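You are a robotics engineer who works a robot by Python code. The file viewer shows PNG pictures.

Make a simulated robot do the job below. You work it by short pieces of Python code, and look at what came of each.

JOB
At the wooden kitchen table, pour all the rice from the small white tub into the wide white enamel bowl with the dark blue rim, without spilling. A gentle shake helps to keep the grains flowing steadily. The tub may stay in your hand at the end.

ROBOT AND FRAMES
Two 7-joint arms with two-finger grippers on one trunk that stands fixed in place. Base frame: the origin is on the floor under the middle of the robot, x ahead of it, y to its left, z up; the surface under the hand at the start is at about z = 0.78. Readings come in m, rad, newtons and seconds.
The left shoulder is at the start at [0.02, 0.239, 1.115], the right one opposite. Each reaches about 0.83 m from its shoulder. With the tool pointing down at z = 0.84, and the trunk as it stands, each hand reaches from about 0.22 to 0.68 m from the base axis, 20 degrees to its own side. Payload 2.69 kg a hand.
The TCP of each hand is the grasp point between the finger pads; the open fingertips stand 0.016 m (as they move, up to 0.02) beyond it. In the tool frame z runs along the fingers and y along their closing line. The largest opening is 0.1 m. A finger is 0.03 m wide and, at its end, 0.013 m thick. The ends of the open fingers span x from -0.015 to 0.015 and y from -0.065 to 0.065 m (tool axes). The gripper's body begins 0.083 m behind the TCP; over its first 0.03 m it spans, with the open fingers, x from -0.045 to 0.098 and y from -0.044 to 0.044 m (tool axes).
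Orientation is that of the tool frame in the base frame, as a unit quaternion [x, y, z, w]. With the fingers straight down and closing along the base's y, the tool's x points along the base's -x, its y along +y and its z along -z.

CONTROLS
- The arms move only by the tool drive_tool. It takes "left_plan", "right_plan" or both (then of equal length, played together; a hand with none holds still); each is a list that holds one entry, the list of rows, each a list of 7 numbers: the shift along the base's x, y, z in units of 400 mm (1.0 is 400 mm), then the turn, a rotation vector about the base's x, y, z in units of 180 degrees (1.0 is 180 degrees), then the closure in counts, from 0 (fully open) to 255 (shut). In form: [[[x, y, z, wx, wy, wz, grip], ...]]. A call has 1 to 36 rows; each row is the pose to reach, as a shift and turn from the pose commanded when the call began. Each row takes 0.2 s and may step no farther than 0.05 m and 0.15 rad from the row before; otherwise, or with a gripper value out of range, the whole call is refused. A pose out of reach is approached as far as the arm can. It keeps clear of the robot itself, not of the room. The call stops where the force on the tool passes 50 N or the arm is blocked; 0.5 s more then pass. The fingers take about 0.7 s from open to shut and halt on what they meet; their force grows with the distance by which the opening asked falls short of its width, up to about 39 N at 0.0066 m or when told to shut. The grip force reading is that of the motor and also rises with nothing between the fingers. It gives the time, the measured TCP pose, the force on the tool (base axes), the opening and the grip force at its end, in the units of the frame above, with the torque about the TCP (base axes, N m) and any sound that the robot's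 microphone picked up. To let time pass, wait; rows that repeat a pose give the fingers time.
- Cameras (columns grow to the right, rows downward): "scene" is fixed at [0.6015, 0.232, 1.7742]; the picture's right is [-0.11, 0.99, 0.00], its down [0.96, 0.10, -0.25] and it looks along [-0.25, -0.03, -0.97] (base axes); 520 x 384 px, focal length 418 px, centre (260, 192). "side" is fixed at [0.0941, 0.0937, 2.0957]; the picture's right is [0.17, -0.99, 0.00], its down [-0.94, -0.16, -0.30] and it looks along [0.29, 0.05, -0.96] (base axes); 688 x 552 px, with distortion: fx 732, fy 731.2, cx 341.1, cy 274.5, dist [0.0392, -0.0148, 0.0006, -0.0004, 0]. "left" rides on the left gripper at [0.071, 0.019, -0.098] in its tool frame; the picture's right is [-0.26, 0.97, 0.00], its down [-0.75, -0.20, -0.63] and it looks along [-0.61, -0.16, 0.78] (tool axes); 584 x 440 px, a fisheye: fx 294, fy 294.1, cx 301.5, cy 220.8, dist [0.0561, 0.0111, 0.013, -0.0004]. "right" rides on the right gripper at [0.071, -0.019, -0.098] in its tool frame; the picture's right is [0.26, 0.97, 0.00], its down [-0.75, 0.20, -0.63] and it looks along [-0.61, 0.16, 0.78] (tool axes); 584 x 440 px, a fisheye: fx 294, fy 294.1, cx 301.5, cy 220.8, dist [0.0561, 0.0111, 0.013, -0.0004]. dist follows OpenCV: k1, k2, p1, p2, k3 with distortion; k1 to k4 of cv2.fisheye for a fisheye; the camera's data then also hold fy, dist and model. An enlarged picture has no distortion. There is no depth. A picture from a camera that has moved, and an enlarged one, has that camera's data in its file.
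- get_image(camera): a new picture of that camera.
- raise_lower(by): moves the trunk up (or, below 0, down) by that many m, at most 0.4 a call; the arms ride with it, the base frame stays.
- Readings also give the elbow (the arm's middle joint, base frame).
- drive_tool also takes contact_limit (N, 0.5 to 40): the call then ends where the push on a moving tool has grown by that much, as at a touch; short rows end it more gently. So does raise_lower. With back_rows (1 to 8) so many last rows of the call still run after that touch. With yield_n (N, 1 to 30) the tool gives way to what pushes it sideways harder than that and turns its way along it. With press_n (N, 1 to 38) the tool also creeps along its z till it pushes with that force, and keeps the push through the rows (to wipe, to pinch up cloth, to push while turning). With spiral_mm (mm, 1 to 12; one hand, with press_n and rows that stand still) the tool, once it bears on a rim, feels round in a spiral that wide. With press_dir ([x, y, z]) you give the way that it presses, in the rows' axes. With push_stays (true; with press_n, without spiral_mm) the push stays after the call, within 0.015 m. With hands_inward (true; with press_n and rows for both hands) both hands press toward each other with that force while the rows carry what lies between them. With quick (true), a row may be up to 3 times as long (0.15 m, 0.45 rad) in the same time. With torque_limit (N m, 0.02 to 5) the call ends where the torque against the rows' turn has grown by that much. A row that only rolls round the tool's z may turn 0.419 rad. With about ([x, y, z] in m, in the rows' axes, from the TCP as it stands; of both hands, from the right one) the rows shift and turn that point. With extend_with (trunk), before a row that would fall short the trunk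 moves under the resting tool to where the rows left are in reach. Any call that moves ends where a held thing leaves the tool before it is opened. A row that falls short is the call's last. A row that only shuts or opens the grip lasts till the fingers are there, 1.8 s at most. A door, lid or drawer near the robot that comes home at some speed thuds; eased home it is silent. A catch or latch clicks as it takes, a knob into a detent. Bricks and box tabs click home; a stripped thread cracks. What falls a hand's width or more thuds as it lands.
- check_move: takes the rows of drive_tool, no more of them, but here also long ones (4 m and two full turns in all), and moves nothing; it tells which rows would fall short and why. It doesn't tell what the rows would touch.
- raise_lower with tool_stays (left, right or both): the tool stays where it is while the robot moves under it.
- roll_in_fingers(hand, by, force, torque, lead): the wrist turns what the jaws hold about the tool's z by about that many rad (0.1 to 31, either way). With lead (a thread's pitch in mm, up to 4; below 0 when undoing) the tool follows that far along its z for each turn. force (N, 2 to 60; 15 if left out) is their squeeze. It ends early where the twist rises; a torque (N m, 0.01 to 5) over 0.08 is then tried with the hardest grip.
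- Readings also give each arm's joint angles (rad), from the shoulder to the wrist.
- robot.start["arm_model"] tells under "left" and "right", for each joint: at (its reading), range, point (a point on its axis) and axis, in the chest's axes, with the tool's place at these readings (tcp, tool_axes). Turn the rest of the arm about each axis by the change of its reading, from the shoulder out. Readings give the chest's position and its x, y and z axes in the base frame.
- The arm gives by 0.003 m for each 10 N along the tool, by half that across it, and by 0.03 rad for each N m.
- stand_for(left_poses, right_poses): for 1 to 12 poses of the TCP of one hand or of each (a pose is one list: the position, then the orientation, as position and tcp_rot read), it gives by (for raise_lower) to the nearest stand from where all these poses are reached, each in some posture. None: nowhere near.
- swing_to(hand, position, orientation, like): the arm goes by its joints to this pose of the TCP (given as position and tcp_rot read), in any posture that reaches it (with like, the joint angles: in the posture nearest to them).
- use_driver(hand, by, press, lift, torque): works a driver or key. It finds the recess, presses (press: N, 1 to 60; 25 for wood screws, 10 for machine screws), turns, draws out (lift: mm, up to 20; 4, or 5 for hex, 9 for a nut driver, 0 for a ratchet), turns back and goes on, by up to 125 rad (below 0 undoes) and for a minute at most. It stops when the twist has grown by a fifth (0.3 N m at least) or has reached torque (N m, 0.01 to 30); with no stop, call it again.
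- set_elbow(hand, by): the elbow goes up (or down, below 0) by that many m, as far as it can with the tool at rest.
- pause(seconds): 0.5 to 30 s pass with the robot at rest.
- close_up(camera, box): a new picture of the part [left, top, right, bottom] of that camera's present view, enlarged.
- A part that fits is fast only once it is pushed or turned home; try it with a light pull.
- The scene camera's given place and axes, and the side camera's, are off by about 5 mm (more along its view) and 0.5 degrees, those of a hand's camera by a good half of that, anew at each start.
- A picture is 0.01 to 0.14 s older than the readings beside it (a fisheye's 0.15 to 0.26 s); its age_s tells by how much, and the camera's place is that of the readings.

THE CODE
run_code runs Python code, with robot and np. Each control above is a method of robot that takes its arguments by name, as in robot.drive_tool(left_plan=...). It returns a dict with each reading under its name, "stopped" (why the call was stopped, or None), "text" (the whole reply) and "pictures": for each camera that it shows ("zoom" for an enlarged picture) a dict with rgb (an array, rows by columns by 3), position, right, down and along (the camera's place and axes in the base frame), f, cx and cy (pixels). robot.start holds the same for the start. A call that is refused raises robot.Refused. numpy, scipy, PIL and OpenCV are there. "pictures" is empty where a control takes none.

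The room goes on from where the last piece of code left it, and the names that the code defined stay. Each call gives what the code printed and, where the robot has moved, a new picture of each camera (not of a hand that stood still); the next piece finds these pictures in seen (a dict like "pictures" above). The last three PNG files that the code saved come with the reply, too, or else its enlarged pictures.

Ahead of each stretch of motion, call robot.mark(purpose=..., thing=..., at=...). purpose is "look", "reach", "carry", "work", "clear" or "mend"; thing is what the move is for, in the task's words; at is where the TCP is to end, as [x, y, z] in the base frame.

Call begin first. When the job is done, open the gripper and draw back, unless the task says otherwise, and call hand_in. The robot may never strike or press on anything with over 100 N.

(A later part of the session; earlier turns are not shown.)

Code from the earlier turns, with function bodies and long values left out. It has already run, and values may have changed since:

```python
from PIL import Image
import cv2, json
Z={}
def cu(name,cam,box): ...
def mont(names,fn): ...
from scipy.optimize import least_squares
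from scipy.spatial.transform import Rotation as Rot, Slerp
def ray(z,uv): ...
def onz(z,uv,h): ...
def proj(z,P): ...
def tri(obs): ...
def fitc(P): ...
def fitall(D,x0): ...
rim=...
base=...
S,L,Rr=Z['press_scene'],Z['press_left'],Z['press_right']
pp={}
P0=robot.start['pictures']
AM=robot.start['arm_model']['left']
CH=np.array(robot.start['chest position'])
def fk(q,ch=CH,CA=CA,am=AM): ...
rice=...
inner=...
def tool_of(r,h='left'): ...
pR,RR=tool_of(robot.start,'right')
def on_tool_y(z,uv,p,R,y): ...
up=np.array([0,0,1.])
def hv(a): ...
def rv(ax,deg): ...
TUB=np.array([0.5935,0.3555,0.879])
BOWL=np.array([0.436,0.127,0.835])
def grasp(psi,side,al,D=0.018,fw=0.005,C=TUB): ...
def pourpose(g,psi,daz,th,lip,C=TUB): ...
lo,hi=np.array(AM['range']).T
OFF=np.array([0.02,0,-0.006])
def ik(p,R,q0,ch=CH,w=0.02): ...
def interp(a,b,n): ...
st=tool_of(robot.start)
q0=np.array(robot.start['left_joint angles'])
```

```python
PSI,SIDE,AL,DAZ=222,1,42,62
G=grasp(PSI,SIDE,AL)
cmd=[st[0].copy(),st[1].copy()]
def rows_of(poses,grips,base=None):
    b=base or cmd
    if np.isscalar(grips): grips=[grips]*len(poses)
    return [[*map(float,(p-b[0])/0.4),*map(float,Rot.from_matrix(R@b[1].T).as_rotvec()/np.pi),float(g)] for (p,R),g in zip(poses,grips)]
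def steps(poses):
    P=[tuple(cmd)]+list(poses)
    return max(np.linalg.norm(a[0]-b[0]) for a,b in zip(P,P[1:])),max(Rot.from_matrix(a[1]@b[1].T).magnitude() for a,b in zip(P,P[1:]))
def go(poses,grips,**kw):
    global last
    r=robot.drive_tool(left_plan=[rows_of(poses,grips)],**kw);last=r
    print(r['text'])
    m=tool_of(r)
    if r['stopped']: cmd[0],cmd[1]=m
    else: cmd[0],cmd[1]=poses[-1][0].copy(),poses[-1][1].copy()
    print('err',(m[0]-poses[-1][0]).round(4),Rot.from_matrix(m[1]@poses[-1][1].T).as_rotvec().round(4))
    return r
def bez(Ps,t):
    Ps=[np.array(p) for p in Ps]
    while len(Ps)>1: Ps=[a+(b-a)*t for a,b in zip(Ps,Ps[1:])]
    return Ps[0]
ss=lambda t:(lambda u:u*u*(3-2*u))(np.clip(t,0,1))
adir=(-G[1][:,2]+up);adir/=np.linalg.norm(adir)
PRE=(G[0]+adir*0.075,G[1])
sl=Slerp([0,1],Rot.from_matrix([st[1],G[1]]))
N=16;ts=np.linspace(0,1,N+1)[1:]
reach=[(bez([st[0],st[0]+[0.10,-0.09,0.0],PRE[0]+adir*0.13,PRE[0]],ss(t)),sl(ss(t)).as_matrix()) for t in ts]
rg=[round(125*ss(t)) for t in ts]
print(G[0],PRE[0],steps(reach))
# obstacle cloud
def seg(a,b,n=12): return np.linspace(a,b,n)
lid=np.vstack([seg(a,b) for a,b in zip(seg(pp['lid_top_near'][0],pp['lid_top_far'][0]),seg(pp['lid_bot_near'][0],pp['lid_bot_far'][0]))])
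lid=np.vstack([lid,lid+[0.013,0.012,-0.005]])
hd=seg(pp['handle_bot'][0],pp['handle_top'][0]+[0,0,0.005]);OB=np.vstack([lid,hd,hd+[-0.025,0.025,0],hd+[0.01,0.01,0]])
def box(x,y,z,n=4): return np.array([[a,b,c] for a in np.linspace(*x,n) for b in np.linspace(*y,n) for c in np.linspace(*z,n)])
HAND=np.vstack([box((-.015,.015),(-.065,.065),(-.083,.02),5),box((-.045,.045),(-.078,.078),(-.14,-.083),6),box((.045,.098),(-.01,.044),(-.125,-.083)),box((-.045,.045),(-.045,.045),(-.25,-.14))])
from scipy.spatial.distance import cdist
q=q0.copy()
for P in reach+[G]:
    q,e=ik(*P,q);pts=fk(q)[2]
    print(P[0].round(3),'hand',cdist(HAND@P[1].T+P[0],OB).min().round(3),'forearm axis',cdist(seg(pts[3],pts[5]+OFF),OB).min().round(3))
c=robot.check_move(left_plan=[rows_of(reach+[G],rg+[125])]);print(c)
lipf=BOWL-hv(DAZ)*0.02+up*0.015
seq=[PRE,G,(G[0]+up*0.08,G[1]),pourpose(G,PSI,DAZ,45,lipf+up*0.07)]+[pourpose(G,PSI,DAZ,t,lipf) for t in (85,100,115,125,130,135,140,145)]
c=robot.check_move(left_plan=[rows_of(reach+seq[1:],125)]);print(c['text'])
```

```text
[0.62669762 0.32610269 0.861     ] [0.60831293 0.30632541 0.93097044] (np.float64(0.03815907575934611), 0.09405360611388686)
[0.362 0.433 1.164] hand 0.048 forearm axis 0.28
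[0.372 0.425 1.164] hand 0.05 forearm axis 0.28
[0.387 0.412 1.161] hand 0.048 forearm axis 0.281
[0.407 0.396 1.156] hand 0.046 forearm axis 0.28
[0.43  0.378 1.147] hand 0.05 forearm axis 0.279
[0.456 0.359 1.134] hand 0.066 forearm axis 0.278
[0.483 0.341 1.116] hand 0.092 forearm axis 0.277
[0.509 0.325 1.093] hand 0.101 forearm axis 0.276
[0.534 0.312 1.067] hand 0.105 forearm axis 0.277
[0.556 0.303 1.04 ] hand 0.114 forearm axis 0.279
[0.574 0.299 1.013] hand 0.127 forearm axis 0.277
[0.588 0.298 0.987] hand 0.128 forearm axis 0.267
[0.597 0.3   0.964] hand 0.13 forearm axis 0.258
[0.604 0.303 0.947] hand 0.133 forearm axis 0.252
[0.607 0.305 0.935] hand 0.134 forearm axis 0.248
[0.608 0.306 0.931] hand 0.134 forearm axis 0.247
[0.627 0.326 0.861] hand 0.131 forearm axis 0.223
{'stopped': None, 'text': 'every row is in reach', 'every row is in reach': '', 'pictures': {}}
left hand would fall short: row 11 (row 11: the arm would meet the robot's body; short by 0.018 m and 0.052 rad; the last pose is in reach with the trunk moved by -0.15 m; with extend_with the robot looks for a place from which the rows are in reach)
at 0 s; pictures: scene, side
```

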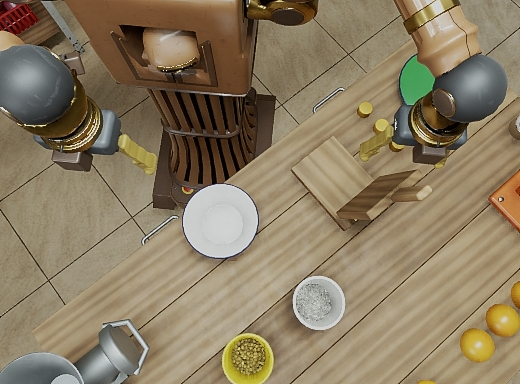

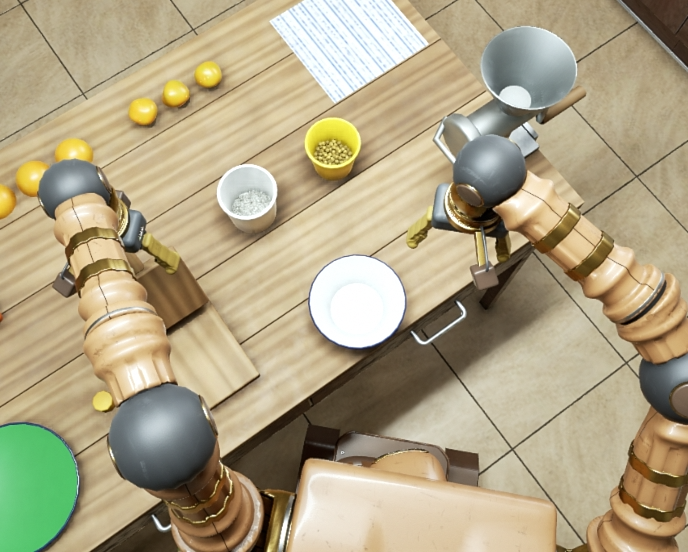

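```python
def mkreach(G,N=16):
    adir=(-G[1][:,2]+up);adir/=np.linalg.norm(adir)
    PRE=(G[0]+adir*0.075,G[1]);sl=Slerp([0,1],Rot.from_matrix([st[1],G[1]]))
    return [(bez([st[0],st[0]+[0.10,-0.09,0.0],PRE[0]+adir*0.13,PRE[0]],ss(t)),sl(ss(t)).as_matrix()) for t in np.linspace(0,1,N+1)[1:]]
for n in (2,3,4,5,7,9):
    print(n,robot.check_move(left_plan=[rows_of(reach+seq[1:n],125)])['text'])
for psi in (205,222,240):
  for daz in (55,65,75):
    g=grasp(psi,1,AL);lp=BOWL-hv(daz)*0.02+up*0.015
    s=mkreach(g)+[g,(g[0]+up*0.08,g[1]),pourpose(g,psi,daz,55,lp+up*0.06)]+[pourpose(g,psi,daz,t,lp) for t in (85,100,115,125,130,135,140)]
    print(psi,daz,robot.check_move(left_plan=[rows_of(s,125)])['text'])
```

```text
2 left hand would fall short: row 11 (row 11: the arm would meet the robot's body; short by 0.018 m and 0.052 rad; another posture of the arm reaches the last pose; with extend_with the robot looks for a place from which the rows are in reach)
3 left hand would fall short: row 11 (row 11: the arm would meet the robot's body; short by 0.018 m and 0.052 rad; another posture of the arm reaches the last pose; with extend_with the robot looks for a place from which the rows are in reach)
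4 left hand would fall short: row 11 (row 11: the arm would meet the robot's body; short by 0.018 m and 0.052 rad; the last pose is in reach with the trunk moved by 0.05 m; with extend_with the robot looks for a place from which the rows are in reach)
5 left hand would fall short: row 11 (row 11: the arm would meet the robot's body; short by 0.018 m and 0.052 rad; another posture of the arm reaches the last pose; with extend_with the robot looks for a place from which the rows are in reach)
7 left hand would fall short: row 11 (row 11: the arm would meet the robot's body; short by 0.018 m and 0.052 rad; another posture of the arm reaches the last pose; with extend_with the robot looks for a place from which the rows are in reach)
9 left hand would fall short: row 11 (row 11: the arm would meet the robot's body; short by 0.018 m and 0.052 rad; another posture of the arm reaches the last pose; with extend_with the robot looks for a place from which the rows are in reach)
205 55 left hand would fall short: row 13, 26 (row 13: the arm would meet the robot's body; short by 0.011 m and 0.017 rad; the last pose is in reach with the trunk moved by -0.05 m; with extend_with the robot looks for a place from which the rows are in reach)
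205 65 left hand would fall short: row 13 (row 13: the arm would meet the robot's body; short by 0.011 m and 0.017 rad; another posture of the arm reaches the last pose; with extend_with the robot looks for a place from which the rows are in reach)
205 75 left hand would fall short: row 13 (row 13: the arm would meet the robot's body; short by 0.011 m and 0.017 rad; another posture of the arm reaches the last pose; with extend_with the robot looks for a place from which the rows are in reach)
222 55 left hand would fall short: row 11, 26 (row 11: the arm would meet the robot's body; short by 0.018 m and 0.052 rad; the last pose is in reach with the trunk moved by -0.05 m; with extend_with the robot looks for a place from which the rows are in reach)
222 65 left hand would fall short: row 11 (row 11: the arm would meet the robot's body; short by 0.018 m and 0.052 rad; another posture of the arm reaches the last pose; with extend_with the robot looks for a place from which the rows are in reach)
222 75 left hand would fall short: row 11 (row 11: the arm would meet the robot's body; short by 0.018 m and 0.052 rad; another posture of the arm reaches the last pose; with extend_with the robot looks for a place from which the rows are in reach)
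240 55 left hand would fall short: row 10, 26 (row 10: the arm would meet the robot's body; short by 0.023 m and 0.07 rad; the last pose is in reach with the trunk moved by -0.05 m; with extend_with the robot looks for a place from which the rows are in reach)
240 65 left hand would fall short: row 10 (row 10: the arm would meet the robot's body; short by 0.023 m and 0.07 rad; another posture of the arm reaches the last pose; with extend_with the robot looks for a place from which the rows are in reach)
240 75 left hand would fall short: row 10 (row 10: the arm would meet the robot's body; short by 0.023 m and 0.07 rad; another posture of the arm reaches the last pose; with extend_with the robot looks for a place from which the rows are in reach)
at 0 s; pictures: scene, side
```

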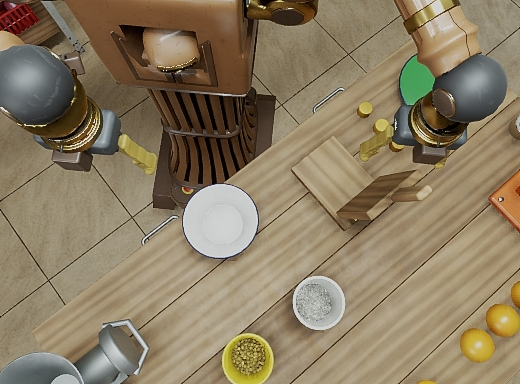

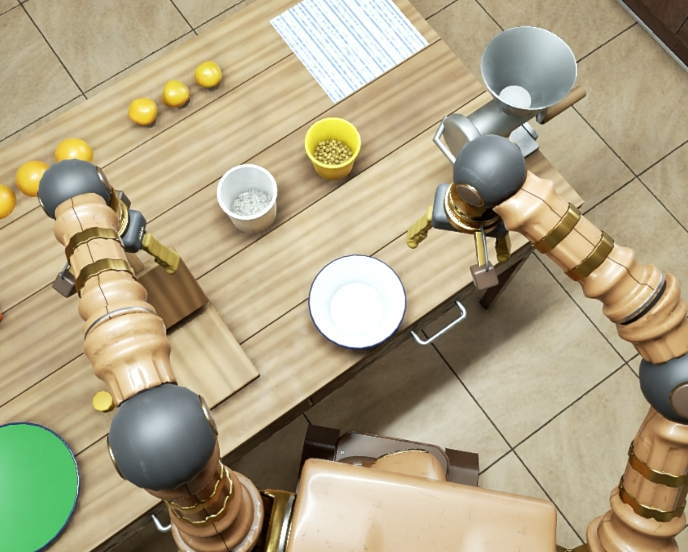

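```python
def mkreach(G,N=16,c1=(0.10,-0.07,0.0),k=0.5):
    adir=(-G[1][:,2]*k+up);adir/=np.linalg.norm(adir)
    PRE=(G[0]+adir*0.075,G[1]);sl=Slerp([0,1],Rot.from_matrix([st[1],G[1]]))
    return [(bez([st[0],st[0]+c1,PRE[0]+adir*0.13,PRE[0]],ss(t)),sl(ss(t)).as_matrix()) for t in np.linspace(0,1,N+1)[1:]]
def mkcarry(g,psi,daz,lipe,N=22,the=70,C=TUB):
    l0=C-hv(psi)*0.0515;out=[]
    for t in np.linspace(0,1,N+1)[1:]:
        u=ss(t)
        lip=bez([l0,l0+up*0.12,(l0*0.35+lipe*0.65)*[1,1,0]+up*0.96,lipe],u)
        w=ss((t-0.18)/0.82)
        out.append(pourpose(g,psi,psi-180+(daz-psi+180)*w,the*w,lip,C))
    return out
RH=HAND@RR.T+pR
for psi in (195,205,215,222):
    g=grasp(psi,1,AL);rc=mkreach(g);daz=66;lp=BOWL-hv(daz)*0.02+up*0.015
    ca=mkcarry(g,psi,daz,lp+up*0.02)
    s=rc+[g]+ca[1::2]+[pourpose(g,psi,daz,t,lp) for t in (85,100,115,125,130,135,140)]
    print(psi,'| ramp:',robot.check_move(left_plan=[rows_of(s,rg+[125]*(len(s)-16))])['text'][:130],'| const:',robot.check_move(left_plan=[rows_of(s,125)])['text'][:130])
    print('   press',min(cdist(HAND@P[1].T+P[0],OB).min() for P in rc).round(3),min(cdist(HAND@P[1].T+P[0],OB).min() for P in s[16:]).round(3),'right hand',min(cdist(HAND@P[1].T+P[0],RH).min() for P in s).round(3))
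```

```text
195 | ramp: every row is in reach | const: left hand would fall short: row 21 (row 21: the arm would meet the robot's body; short by 0.015 m and 0.052 rad; another posture o
   press 0.041 0.082 right hand 0.04
205 | ramp: every row is in reach | const: left hand would fall short: row 14 (row 14: the arm would meet the robot's body; short by 0.019 m and 0.035 rad; another posture o
   press 0.042 0.1 right hand 0.046
215 | ramp: every row is in reach | const: left hand would fall short: row 12 (row 12: the arm would meet the robot's body; short by 0.02 m and 0.052 rad; another posture of
   press 0.043 0.12 right hand 0.05
222 | ramp: every row is in reach | const: left hand would fall short: row 12 (row 12: the arm would meet the robot's body; short by 0.029 m and 0.07 rad; another posture of
   press 0.044 0.131 right hand 0.054
at 0 s; pictures: scene, side
```

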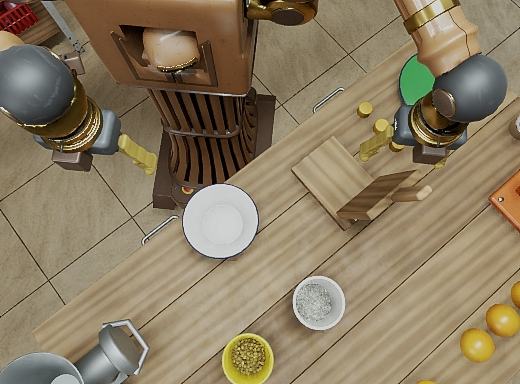

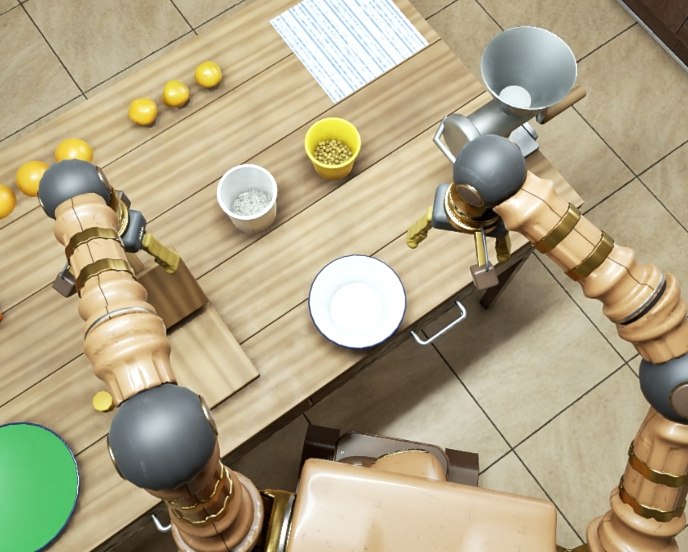

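```python
PSI=208;DAZ=66
G=grasp(PSI,1,AL);reach=mkreach(G,c1=(0.10,-0.075,0.015))
c=robot.check_move(left_plan=[rows_of(reach,rg)])['text'];print(c,steps(reach))
assert c=='every row is in reach'
robot.mark(purpose='reach',thing='small white tub of rice',at=G[0].tolist())
r=go(reach,rg)
```

```text
every row is in reach (np.float64(0.03786764001707555), 0.08051891911124956)
clock: 6.6
left_position: [0.6024, 0.3088, 0.9334]
left_tcp_rot: [-0.212, 0.909, 0.124, 0.336]
left_force: [-0.1, -0.3, -0.9]
left_ft_torque: [0.0, 0.02, -0.03]
left_gripper_width: 0.053
left_finger_force: 0.0
left_joint angles: [2.339, -0.098, -0.075, 1.721, -1.597, -0.29, 2.023]
left_elbow: [0.2697, 0.2103, 1.3155]
right_position: [0.4315, 0.0058, 1.2195]
right_tcp_rot: [0.0, 1.0, -0.002, 0.0]
right_force: [0.3, -0.9, -0.5]
right_ft_torque: [-0.02, -0.04, 0.01]
right_gripper_width: 0.1
right_finger_force: 0.1
right_joint angles: [2.358, 0.075, 1.391, 1.127, 2.316, 1.805, -2.07]
right_elbow: [0.2504, -0.2345, 1.3398]
left joints allow a turn about the tool's z of: [4.887, -0.873]
trunk travel left (down, up): [-0.341, 0.349]
chest position: [0.019, 0.0, 1.115]
chest axes: [[0.9998, 0.0001, -0.0173], [-0.0001, 1.0, 0.0], [0.0173, 0.0, 0.9998]]
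err [-0.0012 -0.0004 -0.0004] [0.0006 0.005  0.0016]
at 7 s; pictures: scene, left, side
```

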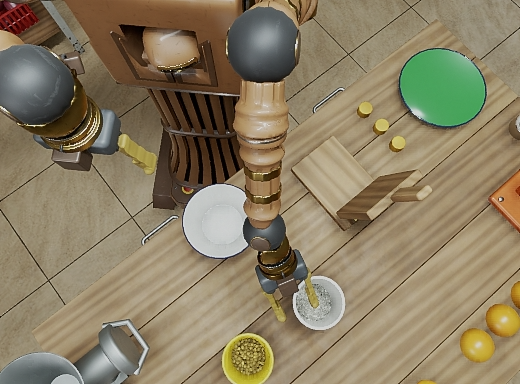

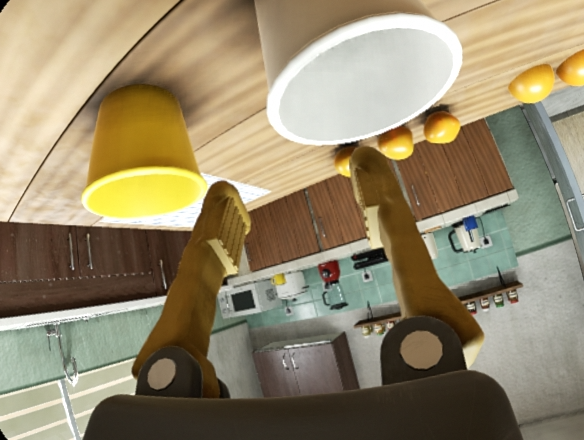

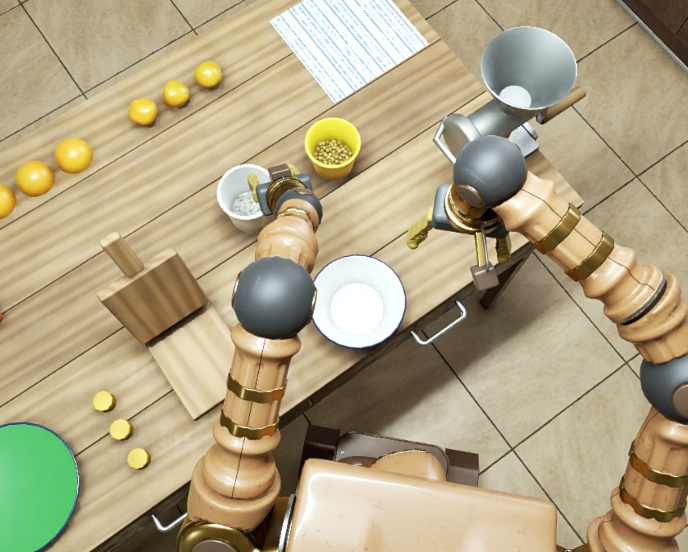

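```python
z=cu('pre_left','left',[250,0,480,160])
cu('pre_scene','scene',[235,235,365,335]);cu('pre_side','side',[205,135,335,245])
an=np.linspace(0,2*np.pi,60)
def circ(c,r,R=np.eye(3)): return c+np.c_[np.cos(an)*r,np.sin(an)*r,0*an]@R.T
im=z['rgb'].copy()
for u in proj(z,circ(TUB,0.0545)): cv2.circle(im,(int(round(u[0])),int(round(u[1]))),1,(255,0,0),-1)
Image.fromarray(im).resize((1168,1168),Image.BICUBIC).save('m1.png');mont(['pre_scene','pre_side'],'m2.png')
```

```text
pre_left (584, 584, 3) 573.8 119.8 639.2
pre_scene (384, 520, 3) 1605.7 106.4 -165.1
pre_side (548, 688, 3) 3644.8 697.5 694.5
at 7 s; pictures: pre_side.png, m1.png, m2.png
```

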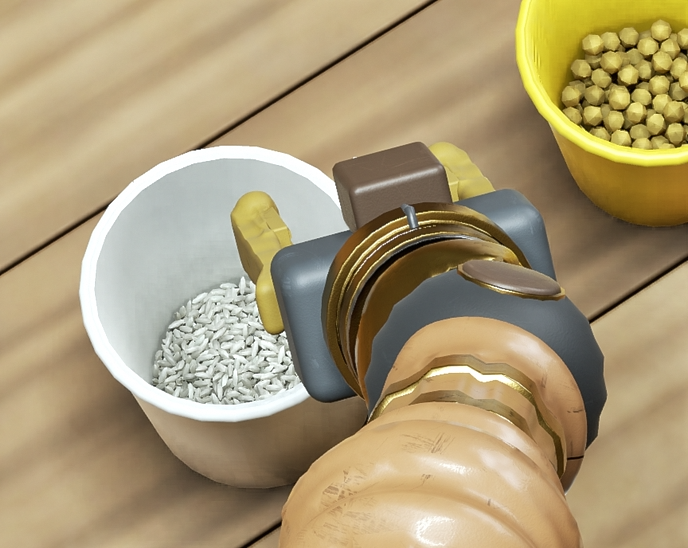

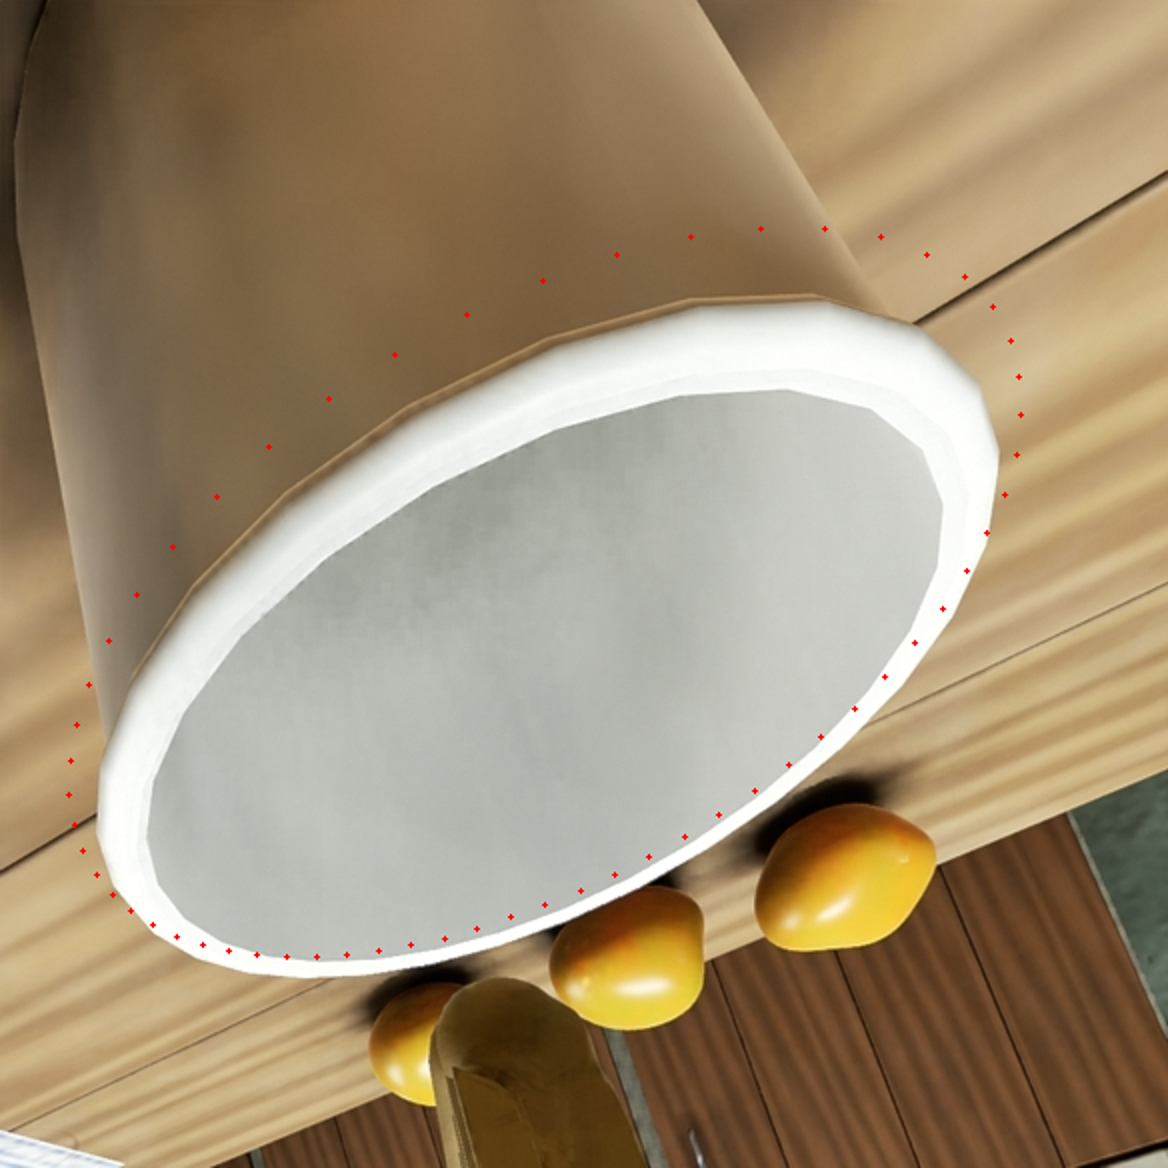

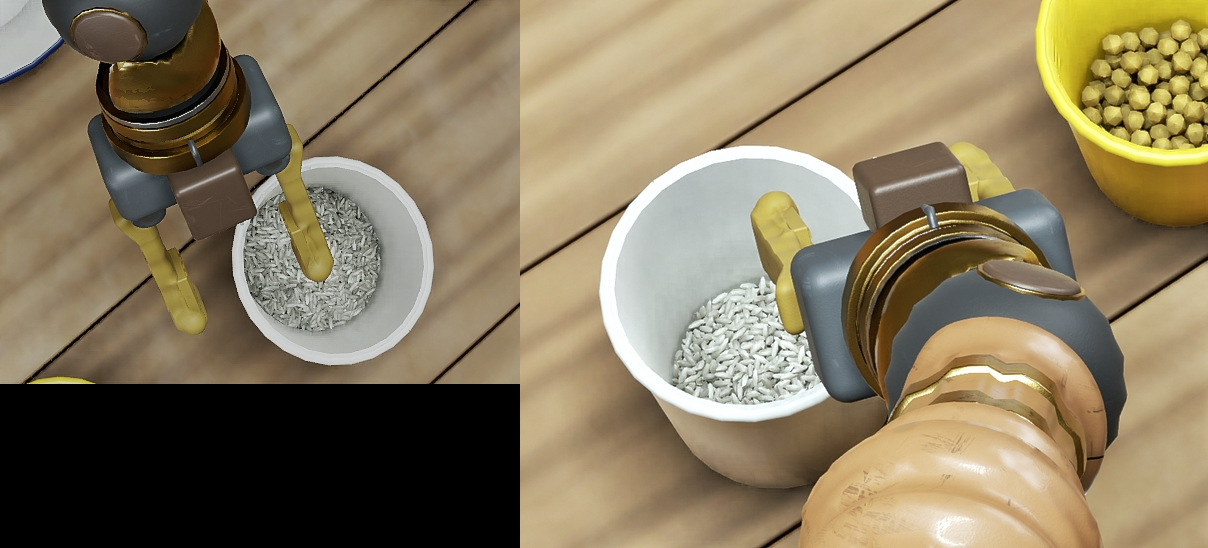

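```python
inn=np.array([(147,835),(152,780),(183,712),(242,635),(327,556),(435,483),(555,429),(677,396),(788,390),(872,408),(922,449),(943,505),(938,570),(912,638),(867,704),(808,766),(739,822),(665,871),(583,910),(497,941),(410,958),(325,962),(248,949),(187,919),(155,880)])/2-0.25
for h in (0.872,0.875,0.877,0.879,0.881,0.884):
    print(h,fitc(onz(Z['pre_left'],inn,h)).round(4),fitc(onz(Z['tub_left'],inner['tub_left'],h)).round(4),fitc(onz(Z['tub_side'],inner['tub_side'],h)).round(4))
p,R=tool_of(last)
for nm,a,b in (('tipin',(319,272),(256,203)),('tipout',(192,324),(443,153)),('box1',(256,217),(333,163)),('box2',(195,239),(421,141)),('box3',(238,170),(353,192)),('box4',(176,192),(443,168))):
    t,e=tri([(Z['pre_scene'],a),(Z['pre_side'],b)]);print(nm,t.round(4),(R.T@(t-p)).round(4),np.round(e,4))
tips=np.array([[x,y,zz] for x in(-.015,.015) for y in (-.0265,.0265,-.0395,.0395) for zz in (0.018,)])@R.T+p
ims=[]
for k in ('pre_scene','pre_side'):
    im=Z[k]['rgb'].copy()
    for u in proj(Z[k],tips): cv2.circle(im,(int(round(u[0])),int(round(u[1]))),2,(255,0,0),-1)
    Z[k+'_o']={'rgb':im}
z=cu('pre_f','left',[170,110,430,310]);im=z['rgb'].copy()
for u in proj(z,tips): cv2.circle(im,(int(round(u[0])),int(round(u[1]))),2,(255,0,0),-1)
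Image.fromarray(im).save('pre_f.png')
mont(['pre_scene_o','pre_side_o'],'m2.png')
```

```text
0.872 [0.6112 0.3706 0.0549 0.001 ] [0.6015 0.3572 0.0496 0.0003] [0.5953 0.352  0.0489 0.0003]
0.875 [0.6072 0.3672 0.053  0.0009] [0.5991 0.3579 0.0492 0.0003] [0.594  0.3514 0.0488 0.0003]
0.877 [0.6045 0.3649 0.0518 0.0009] [0.5975 0.3584 0.0489 0.0003] [0.5932 0.3509 0.0487 0.0003]
0.879 [0.6018 0.3626 0.0506 0.0009] [0.5959 0.3589 0.0487 0.0003] [0.5924 0.3505 0.0486 0.0003]
0.881 [0.5991 0.3602 0.0494 0.0009] [0.5943 0.3594 0.0484 0.0003] [0.5916 0.3501 0.0485 0.0003]
0.884 [0.595  0.3568 0.0475 0.0009] [0.5919 0.3602 0.048  0.0003] [0.5904 0.3495 0.0484 0.0003]
tipin [0.6015 0.3385 0.93  ] [-0.0061  0.0263  0.013 ] [0.0019 0.0019]
tipout [0.6337 0.2779 0.9246] [-0.0062 -0.0426  0.0127] [0.0013 0.0013]
box1 [0.5803 0.2973 1.0201] [-0.039   0.0074 -0.081 ] [0.0012 0.0012]
box2 [0.593  0.2707 1.0195] [-0.0392 -0.022  -0.0833] [0.001 0.001]
box3 [0.5615 0.2853 1.042 ] [-0.037   0.0075 -0.1122] [0.0015 0.0015]
box4 [0.5741 0.2587 1.0427] [-0.038  -0.0217 -0.1155] [0.0015 0.0015]
pre_f (584, 584, 3) 599.1 295.6 317.7
at 7 s; pictures: pre_f.png, m2.png
```

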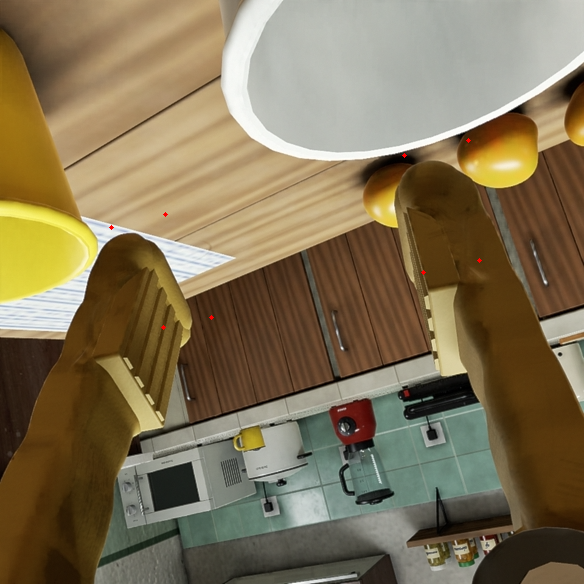

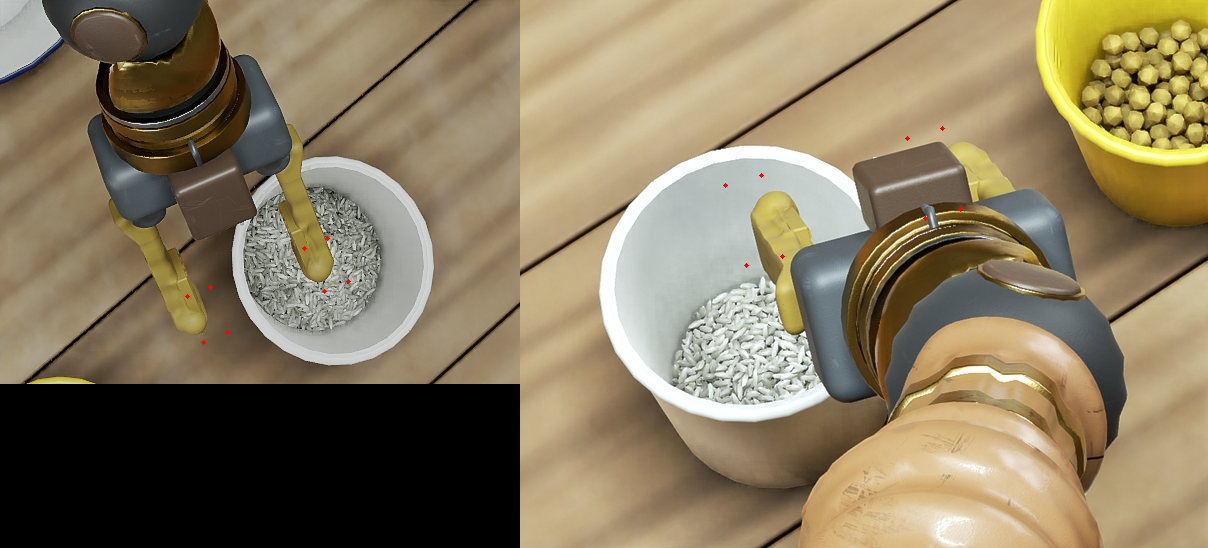

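```python
TUB=np.array([0.596,0.359,0.8805]);BOWL=np.array([0.437,0.130,0.836])
G=grasp(PSI,1,AL,D=0.018,fw=0.005,C=TUB);G=(G[0]+hv(PSI+90)*0.001+[0.001,0,0],G[1])
p0=cmd[0].copy()
dn=[(p0+(G[0]-p0)*ss(t),G[1]) for t in np.linspace(0,1,8)[1:]]
robot.mark(purpose='reach',thing='small white tub of rice',at=G[0].tolist())
r=go(dn+[G,G,G],[125]*7+[190,225,255])
```

```text
clock: 10.0
left_position: [0.6198, 0.3217, 0.8613]
left_tcp_rot: [-0.212, 0.91, 0.122, 0.334]
left_force: [0.7, 0.2, -1.0]
left_mean force: [-0.04, 0.12, 0.06]
left_ft_torque: [0.02, 0.01, 0.01]
left_gripper_width: 0.0027
left_finger_force: 36.0
left_joint angles: [2.131, -0.066, -0.096, 1.587, -1.848, -0.295, 2.271]
left_elbow: [0.3104, 0.2195, 1.2616]
right_position: [0.4315, 0.0059, 1.2196]
right_tcp_rot: [0.0, 1.0, -0.002, 0.0]
right_force: [-0.1, 0.1, -0.4]
right_mean force: [-0.07, 0.18, -0.16]
right_ft_torque: [-0.01, 0.0, -0.01]
right_gripper_width: 0.1
right_finger_force: 0.1
right_joint angles: [2.36, 0.073, 1.393, 1.124, 2.318, 1.808, -2.072]
right_elbow: [0.2518, -0.234, 1.3405]
left joints allow a turn about the tool's z of: [6.283, -1.222]
trunk travel left (down, up): [-0.341, 0.349]
chest position: [0.0196, -0.0007, 1.1139]
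chest axes: [[0.9998, 0.0, -0.0174], [0.0, 1.0, 0.0], [0.0174, 0.0, 0.9998]]
err [-0.0028  0.0001 -0.0012] [-0.0042  0.0084  0.0003]
at 10 s; pictures: scene, left, side
```

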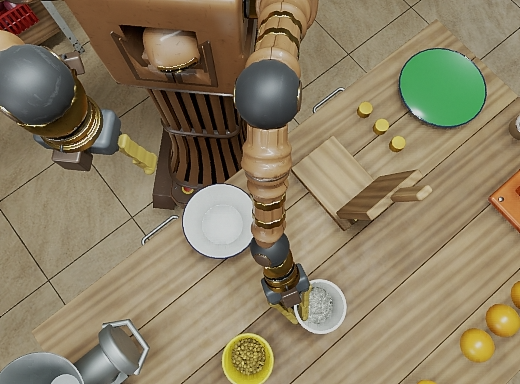

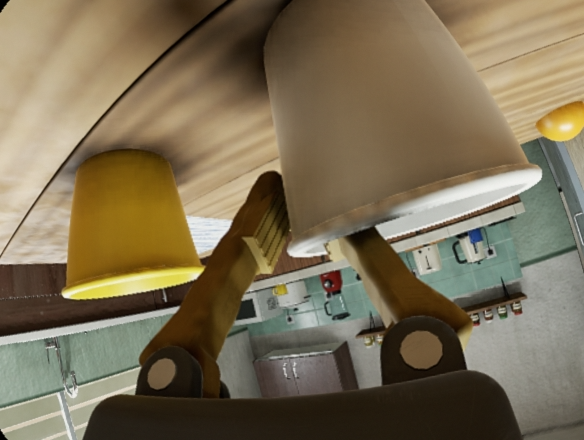

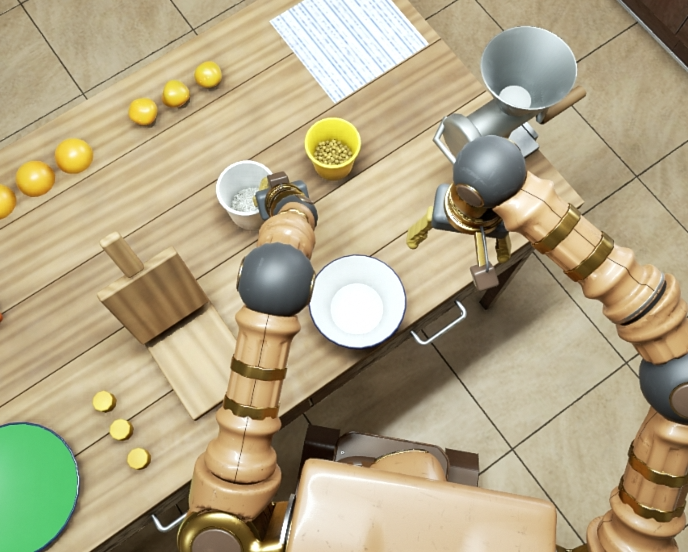

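```python
cu('g_left','left',[190,130,430,330])
cu('g_scene','scene',[255,265,355,342]);cu('g_side','side',[205,145,325,240])
mont(['g_scene','g_side'],'m2.png')
Image.fromarray(Z['g_left']['rgb']).resize((1168,1168),Image.BICUBIC).save('m1.png')
cu('g_left2','left',[250,0,560,290])
```

```text
g_left (584, 584, 3) 654.9 269.0 267.8
g_scene (384, 520, 3) 2085.3 35.6 -364.1
g_side (548, 688, 3) 4204.7 780.4 744.8
g_left2 (584, 584, 3) 375.3 78.3 450.8
at 10 s; pictures: m2.png, m1.png, g_left2.png
```

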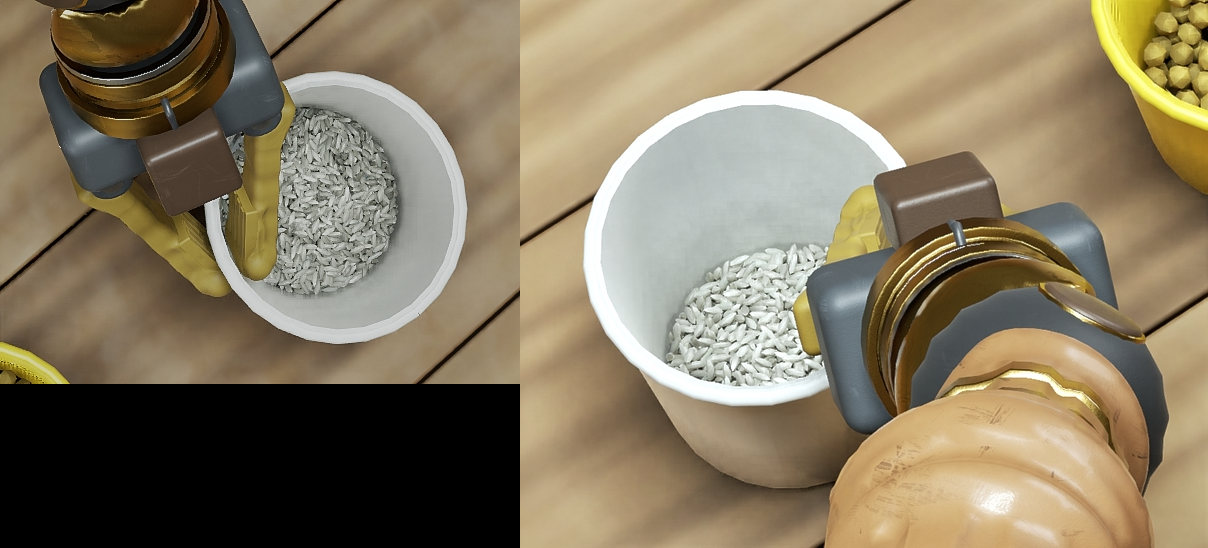

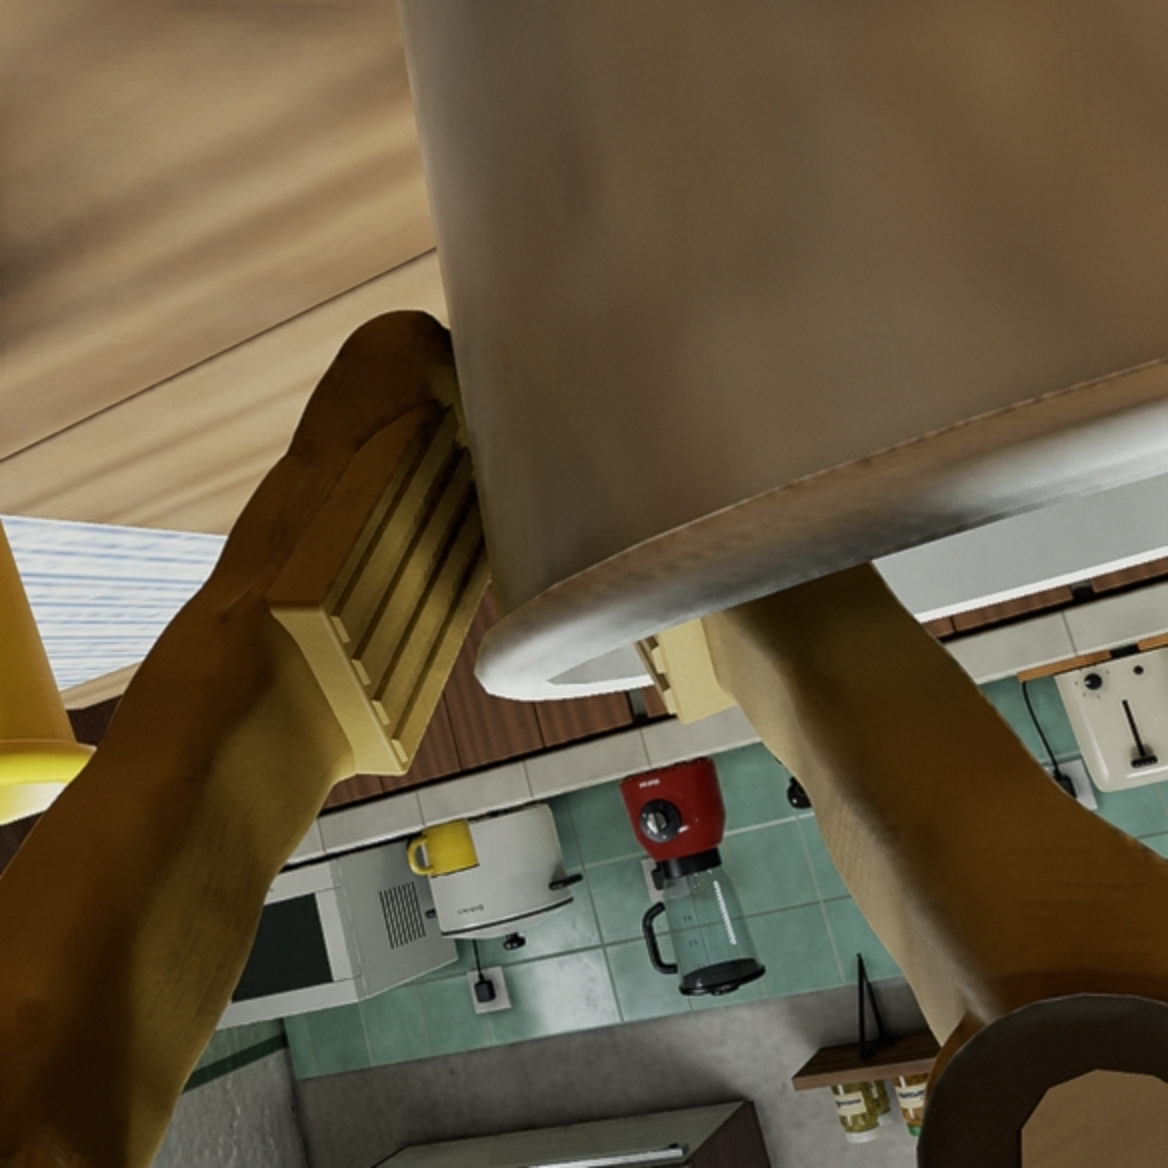

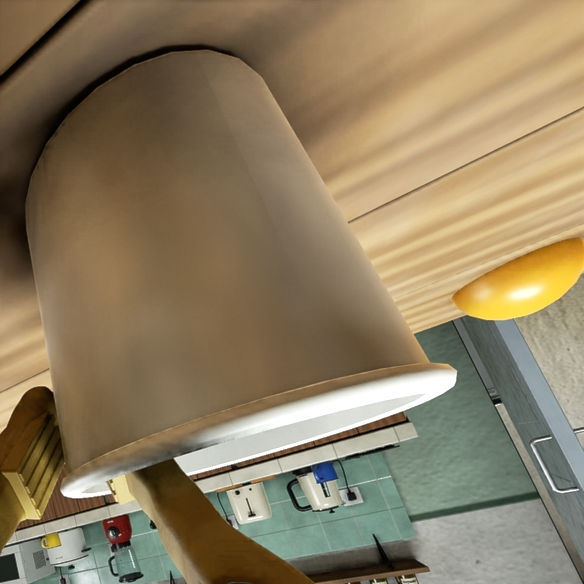

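```python
p0=cmd[0].copy();pl=p0+np.array([-0.005,-0.005,0.06])
robot.mark(purpose='carry',thing='small white tub of rice',at=pl.tolist())
gr=last
r=go([(bez([p0,p0+up*0.04,pl],ss(t)),G[1]) for t in np.linspace(0,1,8)[1:]],255)
cu('l_left','left',[190,130,430,330]);cu('l_left2','left',[250,0,560,290])
cu('l_scene','scene',[255,265,365,350]);cu('l_side','side',[195,135,325,240])
mont(['l_scene','l_side'],'m2.png');mont(['l_left','l_left2'],'m1.png');mont(['g_left','g_left2'],'m3.png')
```

```text
clock: 11.9
left_position: [0.6173, 0.3167, 0.9216]
left_tcp_rot: [-0.214, 0.911, 0.122, 0.332]
left_force: [0.0, 0.4, -1.0]
left_ft_torque: [-0.03, -0.03, 0.02]
left_gripper_width: 0.0027
left_finger_force: 35.7
left_joint angles: [2.286, -0.07, -0.08, 1.644, -1.525, -0.29, 1.929]
left_elbow: [0.2801, 0.2188, 1.3026]
right_position: [0.4316, 0.006, 1.2195]
right_tcp_rot: [0.0, 1.0, -0.002, 0.0]
right_force: [-0.4, -0.4, -0.2]
right_ft_torque: [0.03, -0.01, 0.01]
right_gripper_width: 0.1
right_finger_force: 0.2
right_joint angles: [2.36, 0.073, 1.393, 1.124, 2.318, 1.808, -2.072]
right_elbow: [0.2518, -0.234, 1.3405]
left joints allow a turn about the tool's z of: [4.712, -1.571]
trunk travel left (down, up): [-0.341, 0.349]
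chest position: [0.0197, -0.0006, 1.1139]
chest axes: [[0.9998, 0.0, -0.0175], [0.0, 1.0, -0.0001], [0.0175, 0.0001, 0.9998]]
err [-0.0003  0.0001 -0.0009] [-0.0066  0.0122  0.004 ]
l_left (584, 584, 3) 654.9 269.0 267.8
l_left2 (584, 584, 3) 375.3 78.3 450.8
l_scene (384, 520, 3) 1889.1 34.1 -329.8
l_side (548, 688, 3) 3818.1 766.3 727.6
at 12 s; pictures: scene, left, side, m2.png, m1.png, m3.png
```

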